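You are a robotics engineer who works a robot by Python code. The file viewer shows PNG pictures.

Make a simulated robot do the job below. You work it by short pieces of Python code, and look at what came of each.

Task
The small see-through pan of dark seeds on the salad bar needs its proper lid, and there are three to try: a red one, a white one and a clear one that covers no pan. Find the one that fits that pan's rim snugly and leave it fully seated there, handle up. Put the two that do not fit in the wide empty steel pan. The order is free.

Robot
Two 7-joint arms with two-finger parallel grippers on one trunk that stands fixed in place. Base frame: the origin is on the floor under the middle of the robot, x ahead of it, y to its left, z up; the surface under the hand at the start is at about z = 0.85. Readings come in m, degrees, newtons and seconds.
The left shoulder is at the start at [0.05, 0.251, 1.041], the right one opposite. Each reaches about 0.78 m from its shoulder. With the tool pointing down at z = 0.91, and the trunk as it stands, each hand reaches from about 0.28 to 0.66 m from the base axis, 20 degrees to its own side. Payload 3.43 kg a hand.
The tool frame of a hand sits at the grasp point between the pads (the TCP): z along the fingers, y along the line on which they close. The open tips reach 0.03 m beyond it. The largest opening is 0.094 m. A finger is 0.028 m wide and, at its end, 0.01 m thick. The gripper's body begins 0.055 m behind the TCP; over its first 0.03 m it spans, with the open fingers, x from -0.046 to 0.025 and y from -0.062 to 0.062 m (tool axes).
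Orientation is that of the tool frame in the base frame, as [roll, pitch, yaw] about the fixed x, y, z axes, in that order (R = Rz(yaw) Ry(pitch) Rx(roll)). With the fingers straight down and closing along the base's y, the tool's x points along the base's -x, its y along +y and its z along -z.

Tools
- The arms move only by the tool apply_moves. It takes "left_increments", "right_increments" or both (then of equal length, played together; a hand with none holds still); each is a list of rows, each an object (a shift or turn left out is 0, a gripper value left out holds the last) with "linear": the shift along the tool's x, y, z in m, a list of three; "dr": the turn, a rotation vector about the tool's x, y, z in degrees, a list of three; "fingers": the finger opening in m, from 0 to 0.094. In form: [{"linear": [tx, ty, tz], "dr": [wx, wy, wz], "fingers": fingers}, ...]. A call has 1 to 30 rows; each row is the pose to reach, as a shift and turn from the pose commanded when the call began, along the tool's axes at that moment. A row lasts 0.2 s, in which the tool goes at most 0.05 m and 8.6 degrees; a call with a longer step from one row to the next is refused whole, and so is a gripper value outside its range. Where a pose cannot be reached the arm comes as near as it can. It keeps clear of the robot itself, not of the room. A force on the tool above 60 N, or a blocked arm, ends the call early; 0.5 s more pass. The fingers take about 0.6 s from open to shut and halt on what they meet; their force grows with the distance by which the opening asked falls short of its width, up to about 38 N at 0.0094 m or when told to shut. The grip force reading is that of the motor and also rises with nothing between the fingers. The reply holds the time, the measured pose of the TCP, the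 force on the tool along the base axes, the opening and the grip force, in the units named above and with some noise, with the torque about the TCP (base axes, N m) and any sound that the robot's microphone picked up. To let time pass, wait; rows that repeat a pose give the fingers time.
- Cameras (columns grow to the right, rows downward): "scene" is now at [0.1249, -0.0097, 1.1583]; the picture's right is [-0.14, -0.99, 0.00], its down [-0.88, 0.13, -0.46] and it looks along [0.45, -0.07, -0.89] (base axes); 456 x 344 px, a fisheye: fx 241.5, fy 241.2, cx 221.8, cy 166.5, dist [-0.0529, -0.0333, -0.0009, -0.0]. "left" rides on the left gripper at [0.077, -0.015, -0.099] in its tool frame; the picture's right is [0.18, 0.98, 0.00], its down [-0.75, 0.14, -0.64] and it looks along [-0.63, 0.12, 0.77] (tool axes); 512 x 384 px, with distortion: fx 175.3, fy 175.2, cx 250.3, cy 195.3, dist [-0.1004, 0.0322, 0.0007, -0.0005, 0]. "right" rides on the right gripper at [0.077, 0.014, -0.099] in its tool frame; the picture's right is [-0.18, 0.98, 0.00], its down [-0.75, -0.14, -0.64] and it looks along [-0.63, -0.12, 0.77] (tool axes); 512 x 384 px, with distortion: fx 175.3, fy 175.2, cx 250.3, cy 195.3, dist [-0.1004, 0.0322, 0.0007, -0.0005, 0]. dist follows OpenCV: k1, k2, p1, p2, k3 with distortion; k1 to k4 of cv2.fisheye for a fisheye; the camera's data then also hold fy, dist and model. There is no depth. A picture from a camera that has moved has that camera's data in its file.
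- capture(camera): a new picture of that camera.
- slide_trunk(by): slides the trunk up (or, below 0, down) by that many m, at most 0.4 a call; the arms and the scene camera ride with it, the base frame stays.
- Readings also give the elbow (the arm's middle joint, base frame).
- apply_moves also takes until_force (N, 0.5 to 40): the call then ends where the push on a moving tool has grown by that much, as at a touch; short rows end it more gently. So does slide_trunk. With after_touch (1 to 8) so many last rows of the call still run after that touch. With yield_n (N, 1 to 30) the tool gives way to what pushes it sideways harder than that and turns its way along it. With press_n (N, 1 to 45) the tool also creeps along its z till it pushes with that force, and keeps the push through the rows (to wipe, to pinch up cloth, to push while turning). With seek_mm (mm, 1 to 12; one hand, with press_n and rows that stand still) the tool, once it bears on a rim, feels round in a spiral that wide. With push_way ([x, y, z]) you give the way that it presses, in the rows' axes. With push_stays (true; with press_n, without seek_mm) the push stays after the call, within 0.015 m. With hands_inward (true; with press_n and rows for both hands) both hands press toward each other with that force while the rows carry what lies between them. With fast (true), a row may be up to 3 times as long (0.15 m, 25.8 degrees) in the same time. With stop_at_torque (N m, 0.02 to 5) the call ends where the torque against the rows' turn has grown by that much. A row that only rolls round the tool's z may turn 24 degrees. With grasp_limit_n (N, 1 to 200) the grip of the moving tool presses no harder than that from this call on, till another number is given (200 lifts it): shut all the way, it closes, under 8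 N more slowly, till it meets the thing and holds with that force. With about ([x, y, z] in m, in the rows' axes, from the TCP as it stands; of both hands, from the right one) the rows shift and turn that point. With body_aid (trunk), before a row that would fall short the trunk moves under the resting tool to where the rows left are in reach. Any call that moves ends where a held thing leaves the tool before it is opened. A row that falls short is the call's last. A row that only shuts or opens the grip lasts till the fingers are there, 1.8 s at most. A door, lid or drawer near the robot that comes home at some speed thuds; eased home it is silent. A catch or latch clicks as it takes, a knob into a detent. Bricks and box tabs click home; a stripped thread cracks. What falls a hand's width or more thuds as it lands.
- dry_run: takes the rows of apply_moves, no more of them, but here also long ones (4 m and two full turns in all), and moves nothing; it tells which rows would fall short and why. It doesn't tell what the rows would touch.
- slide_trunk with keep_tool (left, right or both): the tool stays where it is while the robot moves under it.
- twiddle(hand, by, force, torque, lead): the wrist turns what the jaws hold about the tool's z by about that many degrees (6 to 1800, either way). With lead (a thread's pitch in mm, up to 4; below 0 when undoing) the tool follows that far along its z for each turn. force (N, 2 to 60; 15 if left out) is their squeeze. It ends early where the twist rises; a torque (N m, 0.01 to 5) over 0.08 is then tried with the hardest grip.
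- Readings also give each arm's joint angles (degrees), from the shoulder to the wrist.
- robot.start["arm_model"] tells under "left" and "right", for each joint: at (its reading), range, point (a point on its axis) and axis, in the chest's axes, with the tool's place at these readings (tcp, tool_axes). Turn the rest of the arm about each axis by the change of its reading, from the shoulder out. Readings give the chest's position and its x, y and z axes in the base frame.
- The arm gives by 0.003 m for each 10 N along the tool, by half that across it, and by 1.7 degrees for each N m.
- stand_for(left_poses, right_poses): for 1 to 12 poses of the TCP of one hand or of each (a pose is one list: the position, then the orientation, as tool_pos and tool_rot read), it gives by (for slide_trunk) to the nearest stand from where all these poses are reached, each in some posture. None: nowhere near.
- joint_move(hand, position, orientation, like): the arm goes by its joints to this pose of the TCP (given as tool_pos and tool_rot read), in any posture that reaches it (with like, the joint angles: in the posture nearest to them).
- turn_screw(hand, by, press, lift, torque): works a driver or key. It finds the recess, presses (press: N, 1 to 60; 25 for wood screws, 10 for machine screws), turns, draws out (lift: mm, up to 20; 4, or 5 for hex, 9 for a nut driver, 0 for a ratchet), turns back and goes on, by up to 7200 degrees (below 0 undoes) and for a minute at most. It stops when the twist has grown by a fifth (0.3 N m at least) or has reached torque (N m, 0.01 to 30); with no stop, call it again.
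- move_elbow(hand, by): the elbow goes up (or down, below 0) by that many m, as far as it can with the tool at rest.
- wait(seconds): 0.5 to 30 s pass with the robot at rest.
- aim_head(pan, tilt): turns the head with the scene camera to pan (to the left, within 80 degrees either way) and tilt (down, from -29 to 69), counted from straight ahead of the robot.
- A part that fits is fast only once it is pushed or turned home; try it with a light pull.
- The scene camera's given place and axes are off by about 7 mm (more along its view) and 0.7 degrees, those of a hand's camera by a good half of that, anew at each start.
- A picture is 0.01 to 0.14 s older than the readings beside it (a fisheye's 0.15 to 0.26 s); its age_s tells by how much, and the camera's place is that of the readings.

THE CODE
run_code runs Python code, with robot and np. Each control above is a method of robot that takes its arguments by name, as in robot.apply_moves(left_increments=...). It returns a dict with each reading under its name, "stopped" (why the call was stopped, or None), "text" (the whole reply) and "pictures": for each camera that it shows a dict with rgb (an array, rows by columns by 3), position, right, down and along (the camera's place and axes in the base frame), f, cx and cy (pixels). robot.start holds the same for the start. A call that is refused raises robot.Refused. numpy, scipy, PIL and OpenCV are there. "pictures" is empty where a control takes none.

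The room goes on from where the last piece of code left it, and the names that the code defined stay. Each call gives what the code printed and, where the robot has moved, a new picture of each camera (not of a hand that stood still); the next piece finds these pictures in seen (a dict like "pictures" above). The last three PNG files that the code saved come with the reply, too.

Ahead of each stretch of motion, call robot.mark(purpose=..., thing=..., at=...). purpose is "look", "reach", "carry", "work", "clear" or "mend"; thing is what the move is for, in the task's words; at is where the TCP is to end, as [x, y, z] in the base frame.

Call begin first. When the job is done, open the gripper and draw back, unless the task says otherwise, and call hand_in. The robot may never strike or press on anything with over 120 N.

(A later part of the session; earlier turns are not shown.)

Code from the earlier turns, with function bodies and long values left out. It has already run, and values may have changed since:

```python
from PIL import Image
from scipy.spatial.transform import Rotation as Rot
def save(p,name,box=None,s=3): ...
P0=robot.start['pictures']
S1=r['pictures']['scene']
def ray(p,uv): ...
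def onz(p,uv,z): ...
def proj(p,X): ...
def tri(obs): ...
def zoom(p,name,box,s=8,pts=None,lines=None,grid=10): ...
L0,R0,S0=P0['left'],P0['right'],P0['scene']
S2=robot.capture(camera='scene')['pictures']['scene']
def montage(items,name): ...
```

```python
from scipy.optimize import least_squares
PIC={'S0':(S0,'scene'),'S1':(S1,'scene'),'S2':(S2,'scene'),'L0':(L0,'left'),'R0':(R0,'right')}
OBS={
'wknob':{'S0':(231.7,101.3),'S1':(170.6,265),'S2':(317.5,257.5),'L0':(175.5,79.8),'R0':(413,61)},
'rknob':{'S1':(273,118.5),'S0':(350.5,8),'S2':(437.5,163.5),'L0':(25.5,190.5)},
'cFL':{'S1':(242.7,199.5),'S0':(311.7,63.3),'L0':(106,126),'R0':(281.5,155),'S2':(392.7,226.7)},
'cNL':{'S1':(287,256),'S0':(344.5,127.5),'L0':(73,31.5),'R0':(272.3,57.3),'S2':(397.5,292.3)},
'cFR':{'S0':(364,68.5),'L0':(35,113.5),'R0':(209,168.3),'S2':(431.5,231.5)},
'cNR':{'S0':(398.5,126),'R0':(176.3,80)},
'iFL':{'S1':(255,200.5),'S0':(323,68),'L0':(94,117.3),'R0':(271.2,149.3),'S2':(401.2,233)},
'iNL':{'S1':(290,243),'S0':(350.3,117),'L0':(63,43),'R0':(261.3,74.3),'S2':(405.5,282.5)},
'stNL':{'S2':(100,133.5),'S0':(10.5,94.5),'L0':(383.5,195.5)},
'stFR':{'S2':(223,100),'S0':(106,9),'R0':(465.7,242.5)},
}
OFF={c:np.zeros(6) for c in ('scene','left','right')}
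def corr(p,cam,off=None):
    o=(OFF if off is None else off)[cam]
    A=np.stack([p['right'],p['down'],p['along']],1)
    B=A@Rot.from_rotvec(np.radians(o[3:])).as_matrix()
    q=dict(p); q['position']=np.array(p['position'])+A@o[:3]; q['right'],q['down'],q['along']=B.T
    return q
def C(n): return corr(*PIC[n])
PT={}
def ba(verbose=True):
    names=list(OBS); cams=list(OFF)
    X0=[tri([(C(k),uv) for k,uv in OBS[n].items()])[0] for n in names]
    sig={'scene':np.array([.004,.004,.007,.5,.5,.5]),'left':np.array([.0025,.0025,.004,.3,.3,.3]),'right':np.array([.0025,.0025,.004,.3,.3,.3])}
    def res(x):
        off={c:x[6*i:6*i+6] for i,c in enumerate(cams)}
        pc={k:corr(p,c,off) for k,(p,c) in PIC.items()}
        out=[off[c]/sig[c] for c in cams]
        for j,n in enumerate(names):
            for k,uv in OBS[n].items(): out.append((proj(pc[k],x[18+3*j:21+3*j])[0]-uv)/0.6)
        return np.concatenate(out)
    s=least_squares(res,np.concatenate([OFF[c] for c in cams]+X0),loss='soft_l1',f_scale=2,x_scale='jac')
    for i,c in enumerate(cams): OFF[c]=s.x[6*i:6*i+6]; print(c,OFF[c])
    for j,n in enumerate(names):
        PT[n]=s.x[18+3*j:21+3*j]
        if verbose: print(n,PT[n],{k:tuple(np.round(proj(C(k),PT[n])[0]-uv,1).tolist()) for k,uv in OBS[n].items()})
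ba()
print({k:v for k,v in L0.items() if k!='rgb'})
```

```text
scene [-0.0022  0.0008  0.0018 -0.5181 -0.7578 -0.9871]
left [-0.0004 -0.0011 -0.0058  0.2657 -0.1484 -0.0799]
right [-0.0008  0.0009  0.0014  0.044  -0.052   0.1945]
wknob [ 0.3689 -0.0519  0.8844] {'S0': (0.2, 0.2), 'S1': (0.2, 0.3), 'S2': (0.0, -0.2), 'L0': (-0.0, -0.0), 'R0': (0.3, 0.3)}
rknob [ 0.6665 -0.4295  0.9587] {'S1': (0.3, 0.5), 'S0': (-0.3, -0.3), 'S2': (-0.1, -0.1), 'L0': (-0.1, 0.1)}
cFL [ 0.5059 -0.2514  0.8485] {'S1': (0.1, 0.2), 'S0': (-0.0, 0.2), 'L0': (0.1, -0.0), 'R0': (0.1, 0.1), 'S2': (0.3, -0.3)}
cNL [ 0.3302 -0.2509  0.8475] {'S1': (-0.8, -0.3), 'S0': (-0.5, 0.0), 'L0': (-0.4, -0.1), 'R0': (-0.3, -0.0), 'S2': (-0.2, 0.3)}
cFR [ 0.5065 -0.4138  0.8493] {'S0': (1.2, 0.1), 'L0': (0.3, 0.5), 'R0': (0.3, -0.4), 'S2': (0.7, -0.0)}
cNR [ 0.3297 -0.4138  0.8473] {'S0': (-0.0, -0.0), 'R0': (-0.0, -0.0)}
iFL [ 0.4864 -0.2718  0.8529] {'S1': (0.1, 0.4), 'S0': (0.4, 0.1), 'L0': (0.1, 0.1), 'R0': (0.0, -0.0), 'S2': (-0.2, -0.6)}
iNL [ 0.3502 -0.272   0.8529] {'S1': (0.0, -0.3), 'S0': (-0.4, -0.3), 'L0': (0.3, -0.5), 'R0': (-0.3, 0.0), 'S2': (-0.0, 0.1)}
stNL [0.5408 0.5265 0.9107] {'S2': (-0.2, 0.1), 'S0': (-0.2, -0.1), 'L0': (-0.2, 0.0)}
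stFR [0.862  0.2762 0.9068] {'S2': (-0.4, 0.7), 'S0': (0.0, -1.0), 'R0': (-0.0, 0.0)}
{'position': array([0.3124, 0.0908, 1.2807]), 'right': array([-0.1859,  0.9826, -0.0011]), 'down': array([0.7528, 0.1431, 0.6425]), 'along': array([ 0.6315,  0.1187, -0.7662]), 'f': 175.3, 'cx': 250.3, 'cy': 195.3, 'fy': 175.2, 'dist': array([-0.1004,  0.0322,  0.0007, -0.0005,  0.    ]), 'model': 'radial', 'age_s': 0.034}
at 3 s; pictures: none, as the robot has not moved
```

```python
def circ(c,r,n=48):
    t=np.linspace(0,2*np.pi,n); return np.stack([c[0]+r*np.cos(t),c[1]+r*np.sin(t),0*t+c[2]],1)
def fitcirc(obs,x0):
    def res(x):
        return np.concatenate([np.linalg.norm(onz(C(k),uv,x[2])[:,:2]-x[:2],axis=1)-x[3] for k,uv in obs.items()])
    s=least_squares(res,x0); return s.x,np.abs(s.fun).max()
print('white rim',fitcirc({'S0':[(204,115),(257.5,115),(230,93.5),(231,135.5)],'S1':[(148,275),(199,275.5),(174,254.3),(173,296.5)],'S2':[(288,267),(334.7,268),(310,245.7),(312,288.5)],'L0':[(159.5,72),(200.7,82),(176,53.5),(184,100.5)],'R0':[(370.3,75),(436,36),(422,20.5),(387,93.3)]},[.369,-.052,.855,.042]))
for z in (0.94,0.945,0.95):
    print(z,'pan NR corner',onz(C('S1'),(312,129),z),onz(C('S0'),(384.5,31),z),'NL',onz(C('L0'),(41,161),z),onz(C('R0'),(238,218),z),onz(C('S2'),(428,182),z))
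print('steel',onz(C('S2'),[(100,133.5),(177,148.5),(223,100),(159,93)],0.909))
print('steel floor',onz(C('S2'),[(161,109),(127,135),(195,113)],0.849))
print('stack base',fitcirc({'S1':[(160,211),(195,214),(225,209),(253,180)],'L0':[(89.5,143),(121,124.5),(160,137)],'S2':[(313,168),(330,207),(385,227)]},[.63,-.2,.855,.13]))
print('red rim',fitcirc({'S1':[(257.5,127),(272,134.3)],'S0':[(334.3,9),(362,21)],'L0':[(14,176),(26,170.7),(40,175)],'S2':[(424.5,165),(442.3,179)]},[.666,-.43,.93,.045]))

STATE=dict(robot.start)
def Rm(rpy): return Rot.from_euler('xyz',rpy,degrees=True)
DOWN=Rot.from_matrix(np.diag([-1.,1,-1]))
def ori(yaw=0,tilt=0,roll=0): # tilt: fingers lean forward
    return Rot.from_euler('z',yaw,degrees=True)*Rot.from_euler('x',roll,degrees=True)*Rot.from_euler('y',-tilt,degrees=True)*DOWN
CMD={h:(np.array(STATE[h+'_tool_pos']),Rm(STATE[h+'_tool_rot'])) for h in ('left','right')}
GR={'left':0.094,'right':0.094}
from scipy.spatial.transform import Slerp
from scipy.ndimage import gaussian_filter1d
def plan(h,wps,step=0.04,ang=7,blend=0.02,fing=None,nmin=2):
    P=[CMD[h][0]]+[np.array(w[0],float) for w in wps]; Q=[CMD[h][1]]+[w[1] for w in wps]
    d=[max(np.linalg.norm(P[i+1]-P[i]),np.degrees((Q[i].inv()*Q[i+1]).magnitude())/ang*step,1e-5) for i in range(len(wps))]
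    s=np.r_[0,np.cumsum(d)]; N=400; u=np.linspace(0,s[-1],N)
    X=np.stack([np.interp(u,s,[p[k] for p in P]) for k in range(3)],1)
    V=(Q[0].inv()*Slerp(s,Rot.concatenate(Q))(np.clip(u,0,s[-1]))).as_rotvec()
    Y=np.c_[X,V]
    if len(wps)>1 and blend>0:
        E=np.r_[2*Y[0]-Y[:0:-1],Y,2*Y[-1]-Y[-2::-1]]
        Y=gaussian_filter1d(E,min(blend/s[-1]*N,N/5),axis=0)[N-1:2*N-1]
    n=max(nmin,int(np.ceil(s[-1]/step))+2)
    w=np.minimum(np.minimum(np.arange(1,n+1),np.arange(n,0,-1))/3,1); t=np.cumsum(w)/w.sum()*s[-1]
    Z=np.stack([np.interp(t,u,Y[:,k]) for k in range(6)],1)
    rows=[{'linear':Q[0].inv().apply(z[:3]-P[0]).tolist(),'dr':np.degrees(z[3:]).tolist()} for z in Z]
    if fing is not None:
        for r_ in rows[int(fing[1]*n):]: r_['fingers']=fing[0]
    return rows,(P[-1],Q[-1]),Z[:,:3]
def show(r,h):
    print('t',r['t'],'stopped',r['stopped'],{k[len(h)+1:]:r[k] for k in r if k.startswith(h+'_')})
    for l in r['text'].split('\n'):
        if not l.startswith(('left_','right_','t:','chest','head','trunk')): print('  >',l)
def go(h,wps,step=0.04,ang=7,blend=0.02,fing=None,nmin=2,**kw):
    rows,end,_=plan(h,wps,step,ang,blend,fing,nmin)
    r=robot.apply_moves(**{h+'_increments':rows},**kw); STATE.update(r)
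    CMD[h]=end if not r['stopped'] else (np.array(r[h+'_tool_pos']),Rm(r[h+'_tool_rot']))
    show(r,h); return r
def dry(h,wps,**kw):
    rows,end,_=plan(h,wps,**kw); print(len(rows),robot.dry_run(**{h+'_increments':rows})['text'])
def grip(h,w,n=1,**kw):
    r=robot.apply_moves(**{h+'_increments':[{'fingers':w}]*n},**kw); STATE.update(r); show(r,h); return r
def pose(p,o): return list(map(float,p))+o.as_euler('xyz',degrees=True).tolist()
oW=ori(-30,25); zW=oW.apply([0,0,1])
gW=np.array([0.369,-0.052,0.877])-0.021*zW
dry('left',[(gW-0.06*zW,oW),(gW,oW)])
print(robot.stand_for(left_poses=[pose(gW,oW),pose([0.63,0.45,0.897],ori(10,25)),pose([0.63,0.45,1.0],ori(10,25)),pose([0.64,0.345,0.897],ori(0,25))])['text'])
for t in (20,25,30,35,40):
    print(t,robot.stand_for(right_poses=[pose([0.665,-0.43,0.97],ori(0,t)),pose([0.665,-0.43,1.03],ori(0,t))])['text'])
```

```text
white rim (array([ 0.3695, -0.0515,  0.8557,  0.0435]), np.float64(0.001184573130752327))
0.94 pan NR corner [[ 0.6041 -0.5306  0.94  ]] [[ 0.6092 -0.538   0.94  ]] NL [[ 0.5784 -0.3638  0.94  ]] [[ 0.5842 -0.3609  0.94  ]] [[ 0.5816 -0.3482  0.94  ]]
0.945 pan NR corner [[ 0.5954 -0.5212  0.945 ]] [[ 0.598  -0.5257  0.945 ]] NL [[ 0.5745 -0.3572  0.945 ]] [[ 0.579  -0.3594  0.945 ]] [[ 0.5731 -0.3408  0.945 ]]
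0.95 pan NR corner [[ 0.5867 -0.5118  0.95  ]] [[ 0.5869 -0.5135  0.95  ]] NL [[ 0.5705 -0.3506  0.95  ]] [[ 0.5738 -0.3579  0.95  ]] [[ 0.5646 -0.3333  0.95  ]]
steel [[0.5436 0.5291 0.909 ]
 [0.5422 0.2736 0.909 ]
 [0.863  0.2751 0.909 ]
 [0.8706 0.532  0.909 ]]
steel floor [[0.8563 0.5206 0.849 ]
 [0.6453 0.5205 0.849 ]
 [0.8569 0.3773 0.849 ]]
stack base (array([ 0.6438, -0.1844,  0.8487,  0.1508]), np.float64(0.004588207860976801))
red rim (array([ 0.672 , -0.4343,  0.9271,  0.0449]), np.float64(0.0018509008414127476))
11 every row is in reach
by: 0.0
20 by: None
25 by: None
30 by: 0.1
35 by: 0.1
40 by: 0.1
at 3 s; pictures: scene
```

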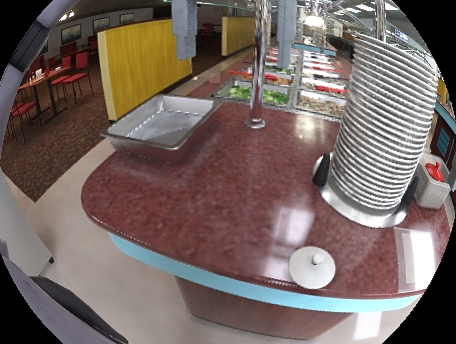

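```python
robot.mark(purpose='reach',thing='the white lid',at=gW.tolist())
r=go('left',[(gW-0.05*zW,oW)],fing=(0.045,0.3))
L1=robot.capture(camera='left')['pictures']['left']; PIC['L1']=(L1,'left')
S3=robot.capture(camera='scene')['pictures']['scene']; PIC['S3']=(S3,'scene')
zoom(C('L1'),'a.png',(170,80,340,240),6,pts=[PT['wknob']],lines=[circ([0.3695,-0.0515,0.8557],0.0435)])
zoom(C('S3'),'b.png',(230,170,370,310),6)
```

```text
t 5.3 stopped None {'tool_pos': [0.3439, -0.0365, 0.9389], 'tool_rot': [-179.8, 25.1, 150.2], 'force': [1.0, 0.2, 0.0], 'moment': [0.01, -0.01, -0.01], 'grip_width': 0.0454, 'grasp_force': 0.1, 'joint angles': [120.7, 9.0, -100.9, 116.8, -90.3, 66.0, -99.5], 'elbow': [0.3072, 0.2776, 1.1893]}
  > left joints allow a turn about the tool's z of: [70.0, -270.0]
at 5 s; pictures: scene, left, a.png, b.png
```

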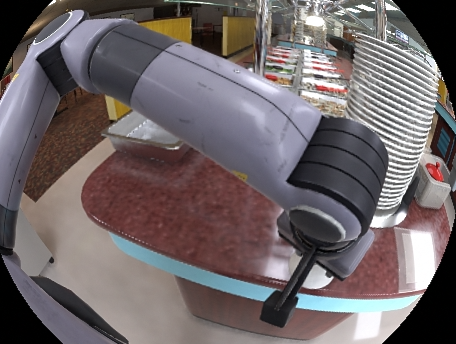

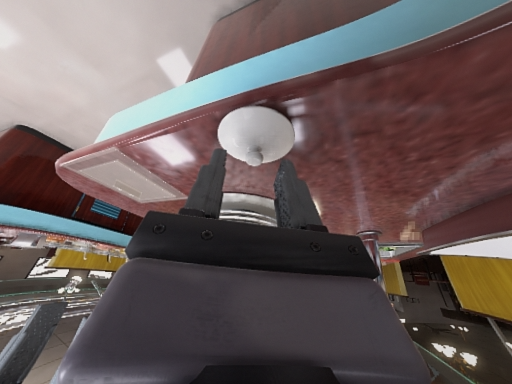

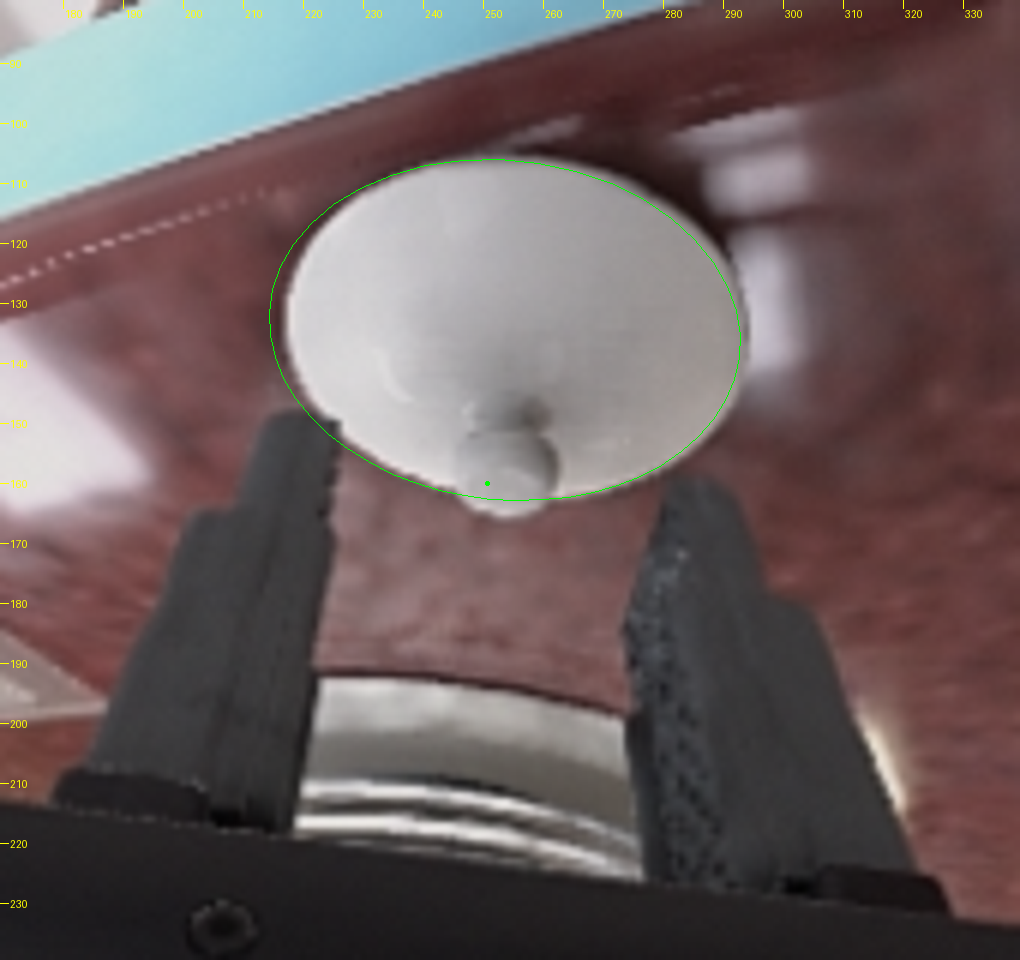

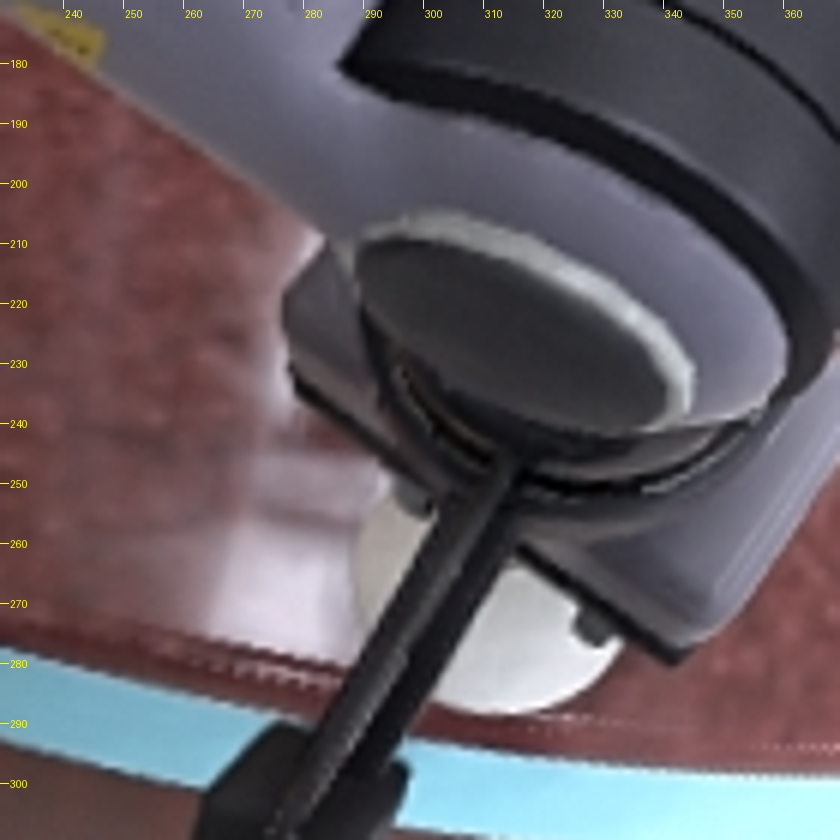

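```python
OBS['wknob']['L1']=(253.5,160.5)
ba()
def toolpts(h,pts,st=None):
    st=st or STATE
    return np.array(st[h+'_tool_pos'])+Rm(st[h+'_tool_rot']).apply(pts)
w=0.0227
tp=toolpts('left',[[.014,-w,.03],[-.014,-w,.03],[.014,w,.03],[-.014,w,.03]])
print(proj(C('L1'),tp),proj(L1,tp))
k=PT['wknob']
zoom(C('L1'),'a.png',(205,95,305,195),10,pts=np.r_[tp,[k-[0,0,d] for d in (0,.005,.01,.015,.02)]],lines=[circ(k,0.008),circ(k-[0,0,.015],.005),circ([k[0],k[1],.8557],.0435)])
zoom(C('L1'),'b.png',(50,135,200,215),8)
```

```text
scene [-0.0026 -0.      0.0021 -0.5568 -0.7384 -0.9756]
left [-0.0028 -0.0015 -0.0055  0.1528 -0.0429  0.0264]
right [-0.0006  0.0012  0.0018  0.0527 -0.0459  0.2189]
wknob [ 0.3696 -0.0516  0.8845] {'S0': (0.1, 0.2), 'S1': (0.1, 0.4), 'S2': (0.1, -0.3), 'L0': (0.6, 0.1), 'R0': (0.3, 0.4), 'L1': (-0.5, -0.1)}
rknob [ 0.6649 -0.4277  0.9595] {'S1': (0.2, 0.6), 'S0': (-0.3, -0.3), 'S2': (-0.1, 0.0), 'L0': (-0.2, 0.2)}
cFL [ 0.5062 -0.2512  0.8488] {'S1': (0.1, 0.3), 'S0': (0.0, 0.1), 'L0': (0.2, 0.0), 'R0': (0.1, 0.0), 'S2': (0.4, -0.3)}
cNL [ 0.3309 -0.2507  0.8475] {'S1': (-0.9, -0.3), 'S0': (-0.5, 0.0), 'L0': (-0.4, -0.2), 'R0': (-0.4, 0.0), 'S2': (-0.2, 0.2)}
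cFR [ 0.5069 -0.4135  0.8492] {'S0': (1.1, 0.1), 'L0': (0.2, 0.7), 'R0': (0.3, -0.5), 'S2': (0.6, -0.0)}
cNR [ 0.3303 -0.4134  0.8474] {'S0': (-0.1, -0.0), 'R0': (-0.0, -0.0)}
iFL [ 0.4867 -0.2716  0.8532] {'S1': (0.0, 0.5), 'S0': (0.5, 0.0), 'L0': (0.1, 0.1), 'R0': (0.1, -0.1), 'S2': (-0.1, -0.6)}
iNL [ 0.3508 -0.2718  0.8529] {'S1': (-0.1, -0.3), 'S0': (-0.4, -0.3), 'L0': (0.3, -0.6), 'R0': (-0.3, 0.1), 'S2': (-0.0, 0.0)}
stNL [0.5431 0.5284 0.9095] {'S2': (0.0, 0.1), 'S0': (-0.1, -0.1), 'L0': (-0.0, 0.0)}
stFR [0.8629 0.2765 0.9067] {'S2': (-0.4, 0.7), 'S0': (-0.0, -1.1), 'R0': (-0.0, -0.0)}
[[230.8175 155.7158]
 [227.3107 182.8638]
 [283.7719 164.5811]
 [274.9896 189.923 ]] [[226.4461 151.7973]
 [223.2672 180.2567]
 [281.5733 161.1156]
 [272.6952 187.6397]]
at 5 s; pictures: a.png, b.png
```

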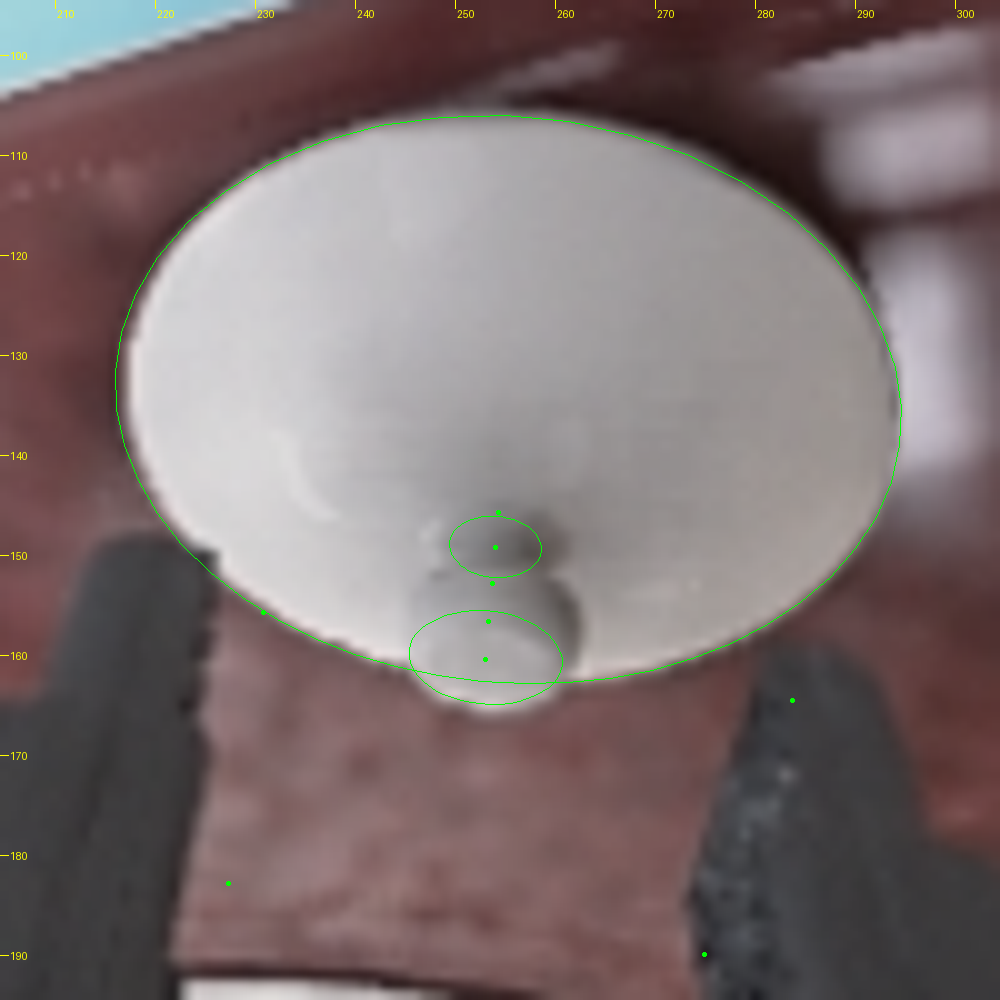

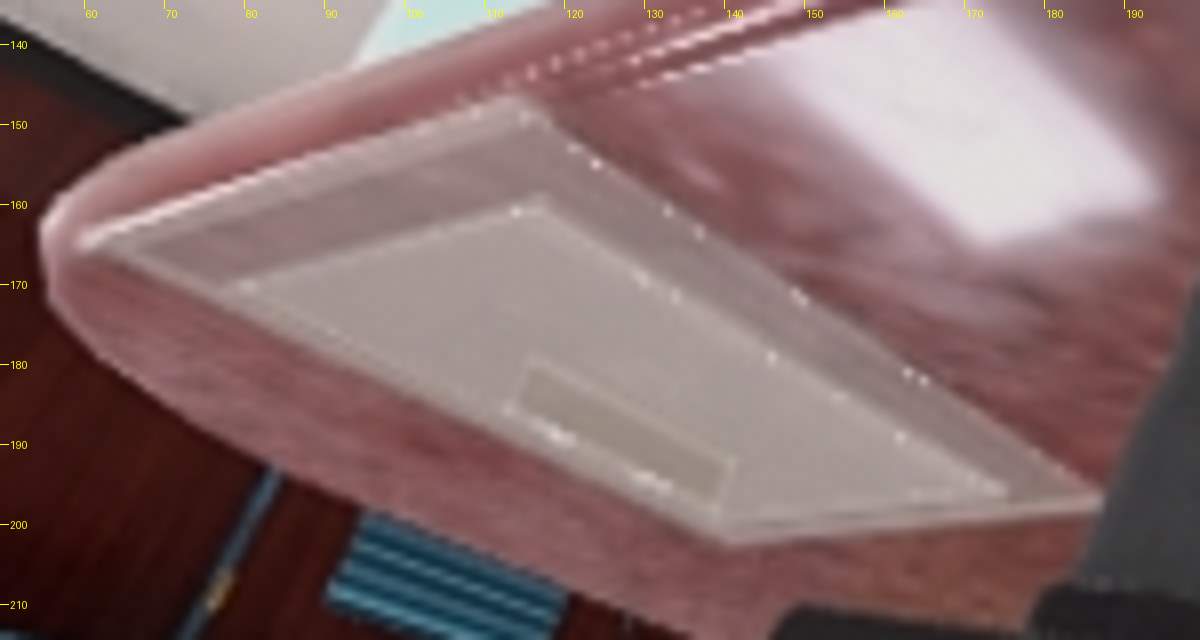

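```python
zoom(L0,'a.png',(140,130,370,265),6)
zoom(R0,'b.png',(125,125,380,265),6)
```

```text
at 5 s; pictures: a.png, b.png
```

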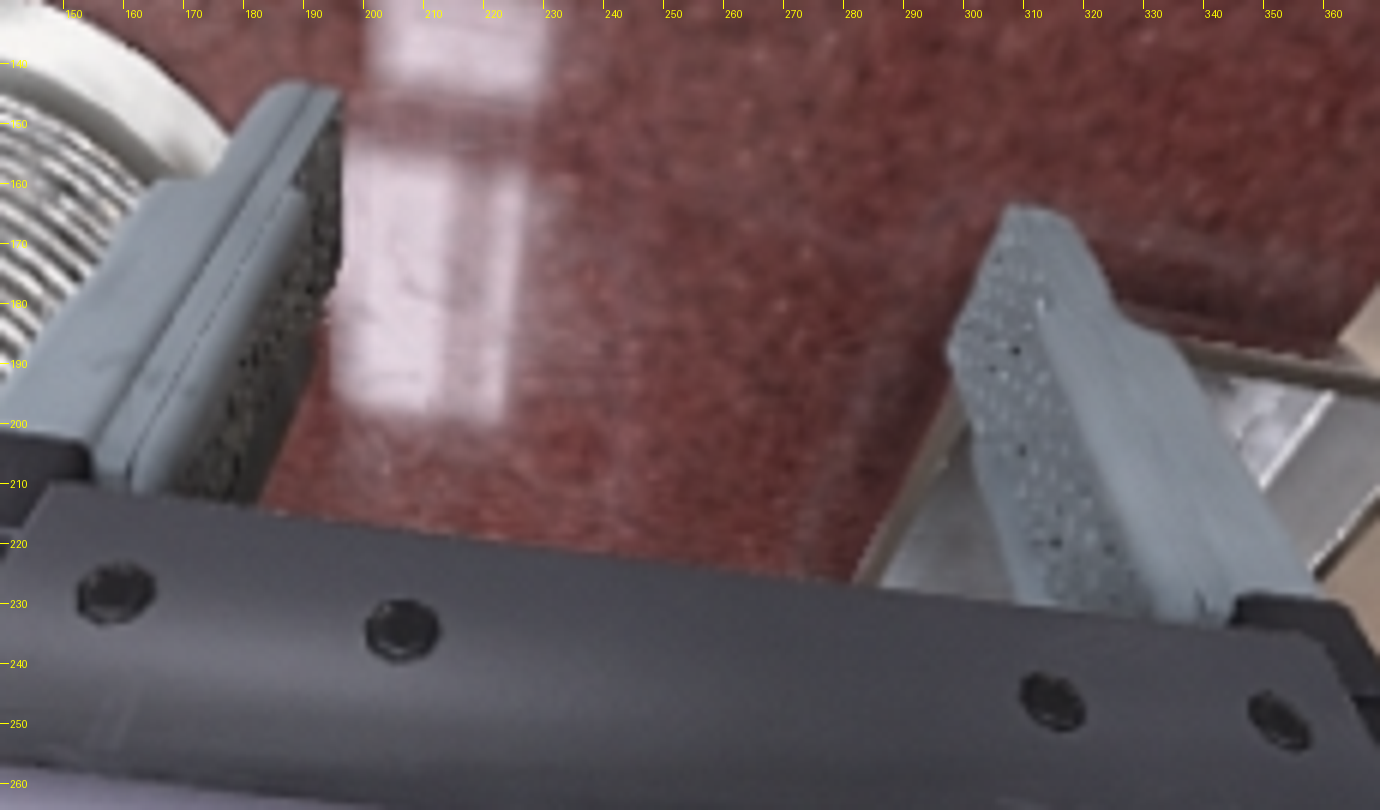

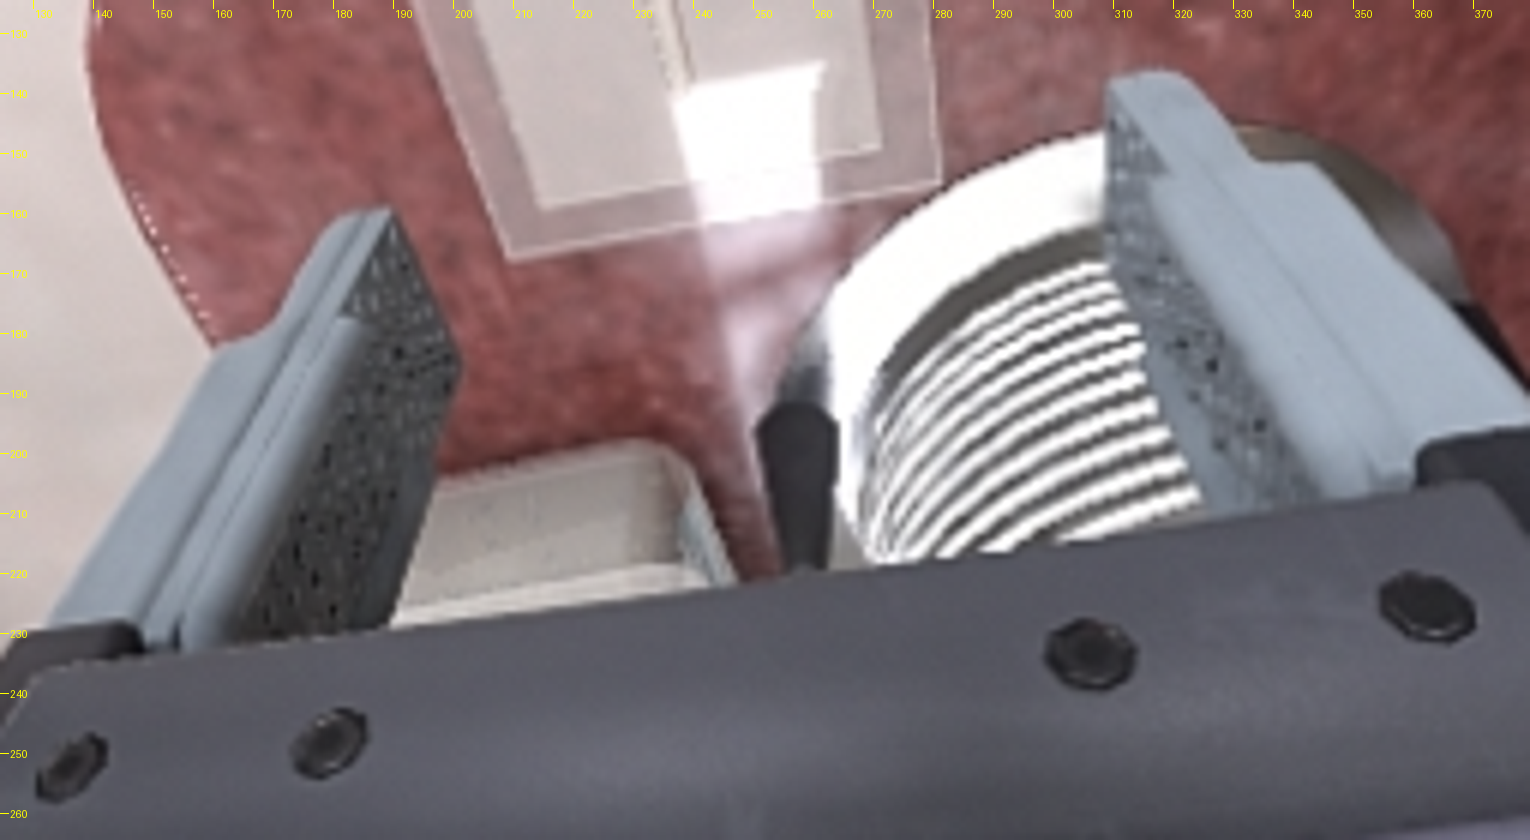

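```python
ST={'L0':dict(robot.start),'R0':dict(robot.start),'L1':dict(STATE)}
TIPS={'L0':{(1,-1):(196.3,144.5),(-1,-1):(196.5,175.5),(1,1):(307,163.5),(-1,1):(297.2,187.5)},
      'L1':{(1,-1):(226.2,149.5),(1,1):(281,159.2),(-1,1):(273,185)},
      'R0':{(1,-1):(189.5,159),(-1,-1):(201.5,185),(1,1):(309,137.7),(-1,1):(308.5,168)}}
SCR={'L0':[(158.7,228.2),(206.5,234.4),(315,246.3),(352.8,249.5)],'R0':[(136.3,252.2),(179.5,248.2),(306.3,233.4),(362.3,225.6)]}
GEO=np.array([.015,-.012,.03,.025,-.062,.021,.04])
DP={}
def C(n):
    p,c=PIC[n]; return corr(p,c,{c:OFF[c]+DP.get(n,np.zeros(6))})
EXTRA=[]
def ba(verbose=True):
    global GEO
    names=list(OBS); cams=list(OFF); pics=sorted({k for n in names for k in OBS[n]})
    X0=[PT[n] if n in PT else tri([(C(k),uv) for k,uv in OBS[n].items()])[0] for n in names]
    sig={'scene':np.array([.004,.004,.007,.6,.6,.6]),'left':np.array([.0025,.0025,.004,.35,.35,.35]),'right':np.array([.0025,.0025,.004,.35,.35,.35])}
    sp=np.array([.0005,.0005,.0005,.08,.08,.08]); a=25+6*len(pics)
    def res(x):
        off={c:x[6*i:6*i+6] for i,c in enumerate(cams)}; g=x[18:25]
        dp={k:x[25+6*i:31+6*i] for i,k in enumerate(pics)}
        pc={k:corr(PIC[k][0],'c',{'c':off[PIC[k][1]]+dp[k]}) for k in pics}
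        out=[off[c]/sig[c] for c in cams]+[dp[k]/sp for k in pics]+[(g[:4]-[.014,-.014,.03,.025])/[.002,.002,.001,.001]]
        X={n:x[a+3*j:a+3+3*j] for j,n in enumerate(names)}
        for k in pics:
            ns=[n for n in names if k in OBS[n]]
            out.append(((proj(pc[k],[X[n] for n in ns])-[OBS[n][k] for n in ns])/0.5).ravel())
        for k,T in TIPS.items():
            h=PIC[k][1]; w=ST[k][h+'_grip_width']/2; q=corr(PIC[k][0],h,off)
            out.append(((proj(q,toolpts(h,[[g[0] if s[0]>0 else g[1],s[1]*w,g[2]] for s in T],ST[k]))-list(T.values()))/0.8).ravel())
            if k in SCR: out.append(((proj(q,toolpts(h,[[g[3],y,g[4]] for y in (-g[6],-g[5],g[5],g[6])],ST[k]))-SCR[k])/0.6).ravel())
        for f in EXTRA: out.append(np.atleast_1d(f(X)))
        return np.concatenate(out)
    s=least_squares(res,np.concatenate([OFF[c] for c in cams]+[GEO]+[DP.get(k,np.zeros(6)) for k in pics]+X0),loss='soft_l1',f_scale=2,x_scale='jac',max_nfev=40)
    for i,c in enumerate(cams): OFF[c]=s.x[6*i:6*i+6]; print(c,OFF[c])
    GEO=s.x[18:25]; print('geo',GEO,'cost',s.cost)
    for i,k in enumerate(pics): DP[k]=s.x[25+6*i:31+6*i]
    if verbose: print({k:DP[k] for k in pics})
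    for j,n in enumerate(names):
        PT[n]=s.x[a+3*j:a+3+3*j]
        print(n,PT[n],{k:tuple(np.round(proj(C(k),PT[n])[0]-uv,1).tolist()) for k,uv in OBS[n].items()} if verbose else '')
OBS['cNL']['L1']=(114,146); OBS['cFR']['L1']=(141,203); OBS['cNR']['L1']=(58.5,165.5); OBS['iNL']['L1']=(117,160); OBS['iFL']['L1']=(176,196)
ba()
```

```text
scene [-0.0044 -0.001   0.0033 -0.406  -0.7351 -0.981 ]
left [ 0.0008  0.0008 -0.0046  0.0138 -0.2353  0.1048]
right [-0.0009  0.0011  0.0043 -0.0386  0.2545  0.3904]
geo [ 0.0155 -0.012   0.0294  0.0251 -0.0625  0.0216  0.0393] cost 39.61637126954742
{'L0': array([-0.0001,  0.0001, -0.0001,  0.0088,  0.0169, -0.0466]), 'L1': array([-0.0004, -0.0006, -0.0002,  0.031 , -0.0744,  0.018 ]), 'R0': array([ 0.0002,  0.0003, -0.    , -0.0193,  0.0214,  0.0433]), 'S0': array([-0.    , -0.0001, -0.0001,  0.0609, -0.0118,  0.0095]), 'S1': array([-0.0002,  0.0003,  0.0001, -0.0818, -0.0395,  0.0312]), 'S2': array([ 0.0002, -0.0002,  0.    ,  0.009 ,  0.0402, -0.0568])}
wknob [ 0.3724 -0.05    0.8849] {'S0': (0.0, 0.2), 'S1': (-0.1, 0.3), 'S2': (0.3, -0.5), 'L0': (-0.0, 0.1), 'R0': (0.6, 0.6), 'L1': (-0.4, -0.6)}
rknob [ 0.6664 -0.4256  0.9615] {'S1': (0.3, 0.3), 'S0': (-0.3, -0.3), 'S2': (-0.1, 0.1), 'L0': (-0.1, 0.1)}
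cFL [ 0.5085 -0.2494  0.8498] {'S1': (0.1, 0.2), 'S0': (0.0, 0.3), 'L0': (0.1, -0.1), 'R0': (0.2, 0.3), 'S2': (0.4, -0.2)}
cNL [ 0.3333 -0.2492  0.848 ] {'S1': (-0.8, -0.2), 'S0': (-0.4, 0.1), 'L0': (-0.8, -0.0), 'R0': (-0.3, -0.2), 'S2': (-0.2, 0.2), 'L1': (0.3, 0.0)}
cFR [ 0.5084 -0.4106  0.8509] {'S0': (1.1, 0.2), 'L0': (0.5, 0.6), 'R0': (0.3, -0.2), 'S2': (0.5, 0.1), 'L1': (-0.4, 0.2)}
cNR [ 0.3331 -0.4095  0.8508] {'S0': (-0.0, -0.8), 'R0': (-0.0, 0.0), 'L1': (-0.1, -0.5)}
iFL [ 0.4891 -0.2701  0.8535] {'S1': (0.1, 0.6), 'S0': (0.5, 0.4), 'L0': (0.1, -0.0), 'R0': (-0.0, 0.1), 'S2': (-0.2, -0.3), 'L1': (0.2, 0.6)}
iNL [ 0.3533 -0.2701  0.8535] {'S1': (-0.1, -0.3), 'S0': (-0.4, -0.3), 'L0': (0.1, -0.3), 'R0': (-0.2, 0.0), 'S2': (-0.0, -0.0), 'L1': (-0.2, -0.2)}
stNL [0.5475 0.5327 0.9092] {'S2': (0.2, 0.1), 'S0': (-0.2, 0.0), 'L0': (0.0, 0.0)}
stFR [0.8646 0.2779 0.91  ] {'S2': (-0.2, 0.4), 'S0': (-0.2, -1.2), 'R0': (-0.1, -0.1)}
at 5 s; pictures: none, as the robot has not moved
```

```python
kW=PT['wknob']-[0,0,0.006]
gW=kW-oW.apply([0.004,0,0.024])
robot.mark(purpose='reach',thing='the white lid',at=gW.tolist())
r=go('left',[(gW,oW)],step=0.02,until_force=5)
r=grip('left',0.0,grasp_limit_n=22)
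L2=robot.capture(camera='left')['pictures']['left']; PIC['L2']=(L2,'left')
zoom(C('L2'),'a.png',(170,80,340,240),6)
```

```text
t 7.6 stopped None {'tool_pos': [0.3668, -0.0462, 0.9003], 'tool_rot': [179.9, 25.0, 150.2], 'force': [0.0, 0.0, 0.4], 'moment': [-0.02, 0.01, 0.0], 'grip_width': 0.0454, 'grasp_force': 0.1, 'joint angles': [115.8, 6.5, -105.6, 112.5, -96.0, 62.9, -100.3], 'elbow': [0.3222, 0.2677, 1.1618]}
  > left joints allow a turn about the tool's z of: [70.0, -290.0]
t 9.5 stopped None {'tool_pos': [0.3666, -0.0465, 0.9035], 'tool_rot': [180.0, 25.2, 150.0], 'force': [-0.2, 2.4, 11.2], 'mean force': [-0.82, 0.28, 6.84], 'moment': [-0.1, -0.03, -0.04], 'grip_width': 0.019, 'grasp_force': 21.9, 'joint angles': [116.1, 6.6, -105.0, 112.6, -95.6, 63.3, -100.6], 'elbow': [0.3188, 0.2653, 1.168]}
  > left joints allow a turn about the tool's z of: [70.0, -290.0]
at 10 s; pictures: scene, left, a.png
```

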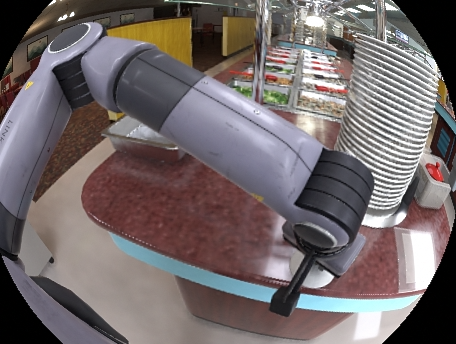

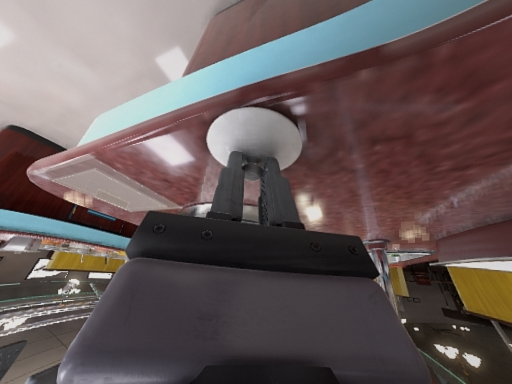

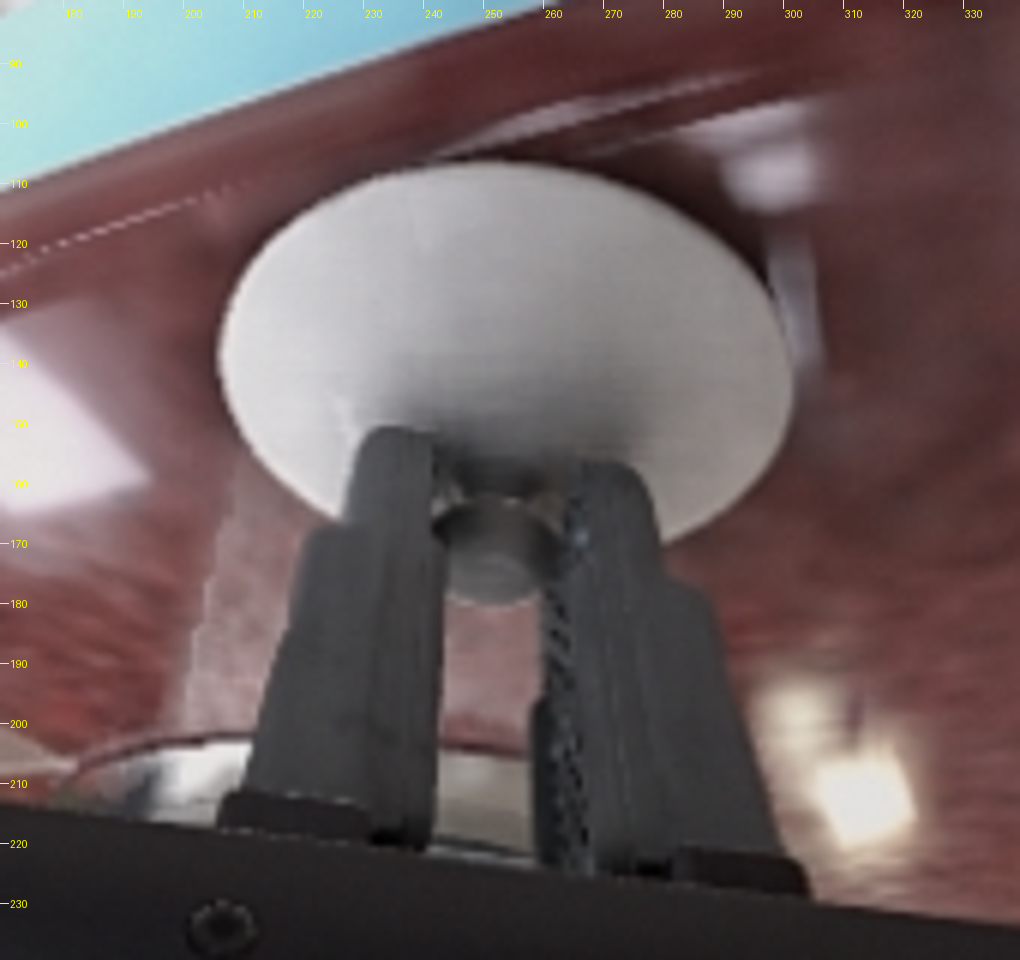

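```python
oP=ori(10,25); pW=np.array([0.632,0.457,0.906])
wps=[(gW+[0,0.005,0.07],oW),([0.50,0.22,1.0],ori(-8,25)),(pW+[0,-0.005,0.095],oP),(pW+[0,0,0.018],oP)]
dry('left',wps)
robot.mark(purpose='carry',thing='the white lid',at=pW.tolist())
r=go('left',wps)
L3=robot.capture(camera='left')['pictures']['left']; PIC['L3']=(L3,'left')
zoom(C('L3'),'a.png',(100,60,400,250),4)
```

```text
20 every row is in reach
t 11.5 stopped stopped in row 7 (left hand): the held thing left the tool; the commanded pose is now the measured one {'tool_pos': [0.4243, 0.0737, 0.9849], 'tool_rot': [-179.9, 25.0, 159.7], 'force': [-0.3, 0.1, 0.4], 'moment': [0.01, 0.01, -0.02], 'grip_width': 0.0, 'grasp_force': 29.1, 'joint angles': [122.0, 29.6, -102.0, 113.9, -85.4, 71.5, -115.6], 'elbow': [0.28, 0.3784, 1.1782]}
  > left joints allow a turn about the tool's z of: [50.0, -290.0]
  > stopped in row 7 (left hand): the held thing left the tool; the commanded pose is now the measured one
at 12 s; pictures: scene, left, a.png
```

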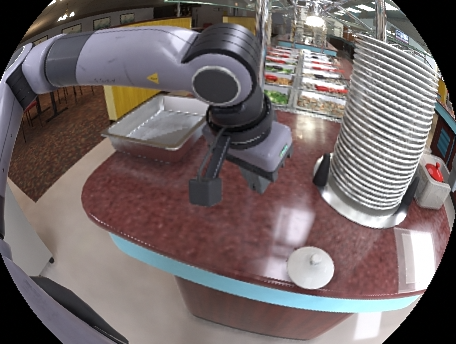

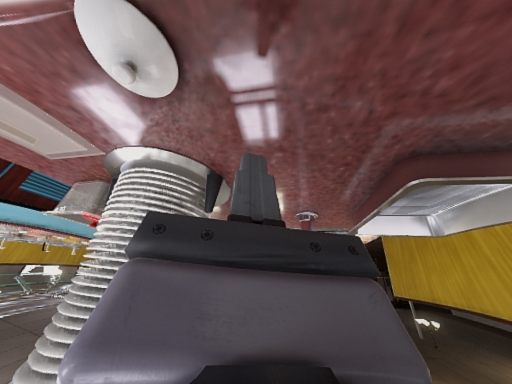

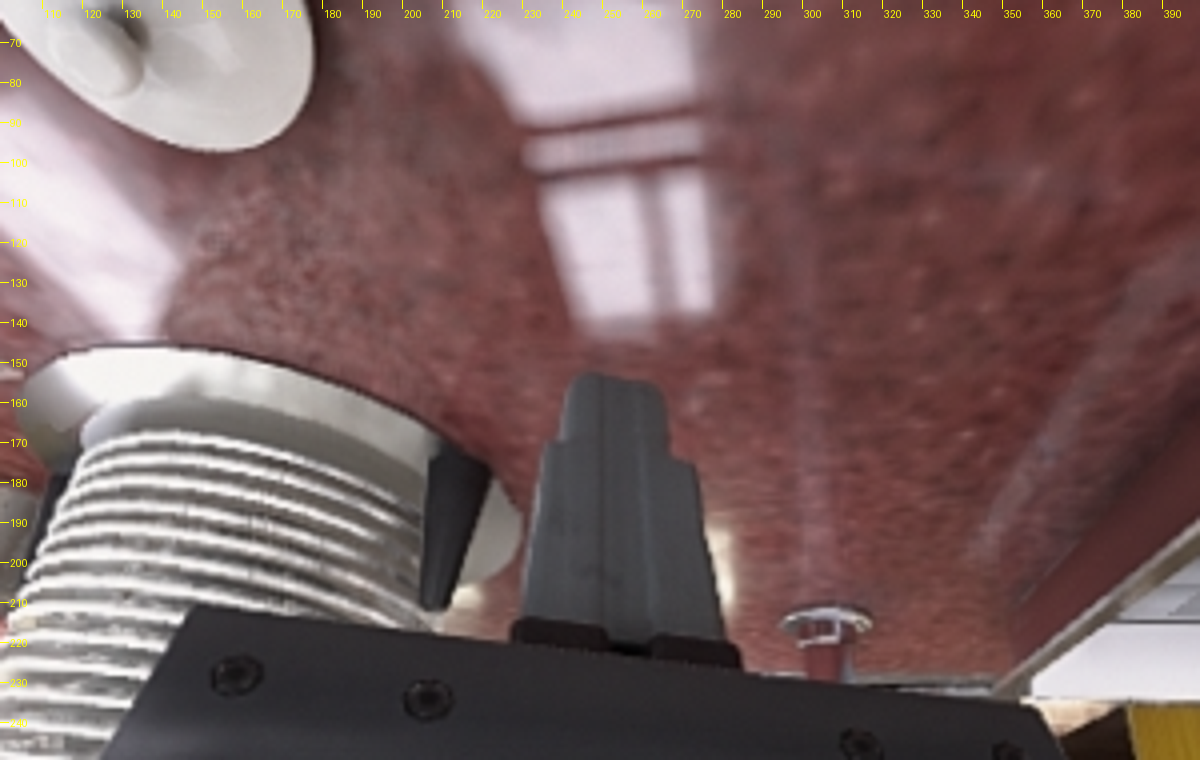

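```python
S4=seen['scene']; PIC['S4']=(S4,'scene')
def enh(p,g=0.6):
    q=dict(p); q['rgb']=(255*(np.asarray(p['rgb'])/255.)**g); return q
montage([(L1,(235,135,275,175),14),(enh(L2),(232,145,272,190),14),(L3,(105,50,145,90),14)],'a.png')
montage([(S2,(280,238,345,298),8),(S4,(280,238,345,298),8),(L3,(65,0,185,105),5)],'b.png')
st2={'left_tool_pos':[0.3666,-0.0465,0.9035],'left_tool_rot':[180.0,25.2,150.0]}
k=PT['wknob']
def heightonaxis(p,uv,c):
    v=ray(p,uv); o=np.array(p['position']); t=((c[:2]-o[:2])@v[:,:2].T)/(v[:,:2]**2).sum(1); return o+v*t[:,None]
print(heightonaxis(C('L1'),[(245,156),(262.7,158),(253.5,160.5),(249,149),(259,150)],k))
print(heightonaxis(C('L2'),[(241.5,168),(262.5,171),(251.5,175.5),(246,160),(258,161)],k))
print(toolpts('left',[[.0155,0,.0294],[-.012,0,.0294]],st2), L2['position'])
```

```text
[[ 0.3685 -0.058   0.8811]
 [ 0.3756 -0.0406  0.8817]
 [ 0.3726 -0.0496  0.8855]
 [ 0.3701 -0.055   0.8709]
 [ 0.3743 -0.0449  0.871 ]]
[[ 0.3691 -0.0566  0.8828]
 [ 0.3757 -0.0403  0.884 ]
 [ 0.373  -0.0487  0.8889]
 [ 0.3705 -0.054   0.874 ]
 [ 0.3745 -0.0445  0.874 ]]
[[ 0.3653 -0.0457  0.8703]
 [ 0.3868 -0.0582  0.882 ]] [ 0.2629 -0.0032  0.9616]
at 12 s; pictures: a.png, b.png
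```

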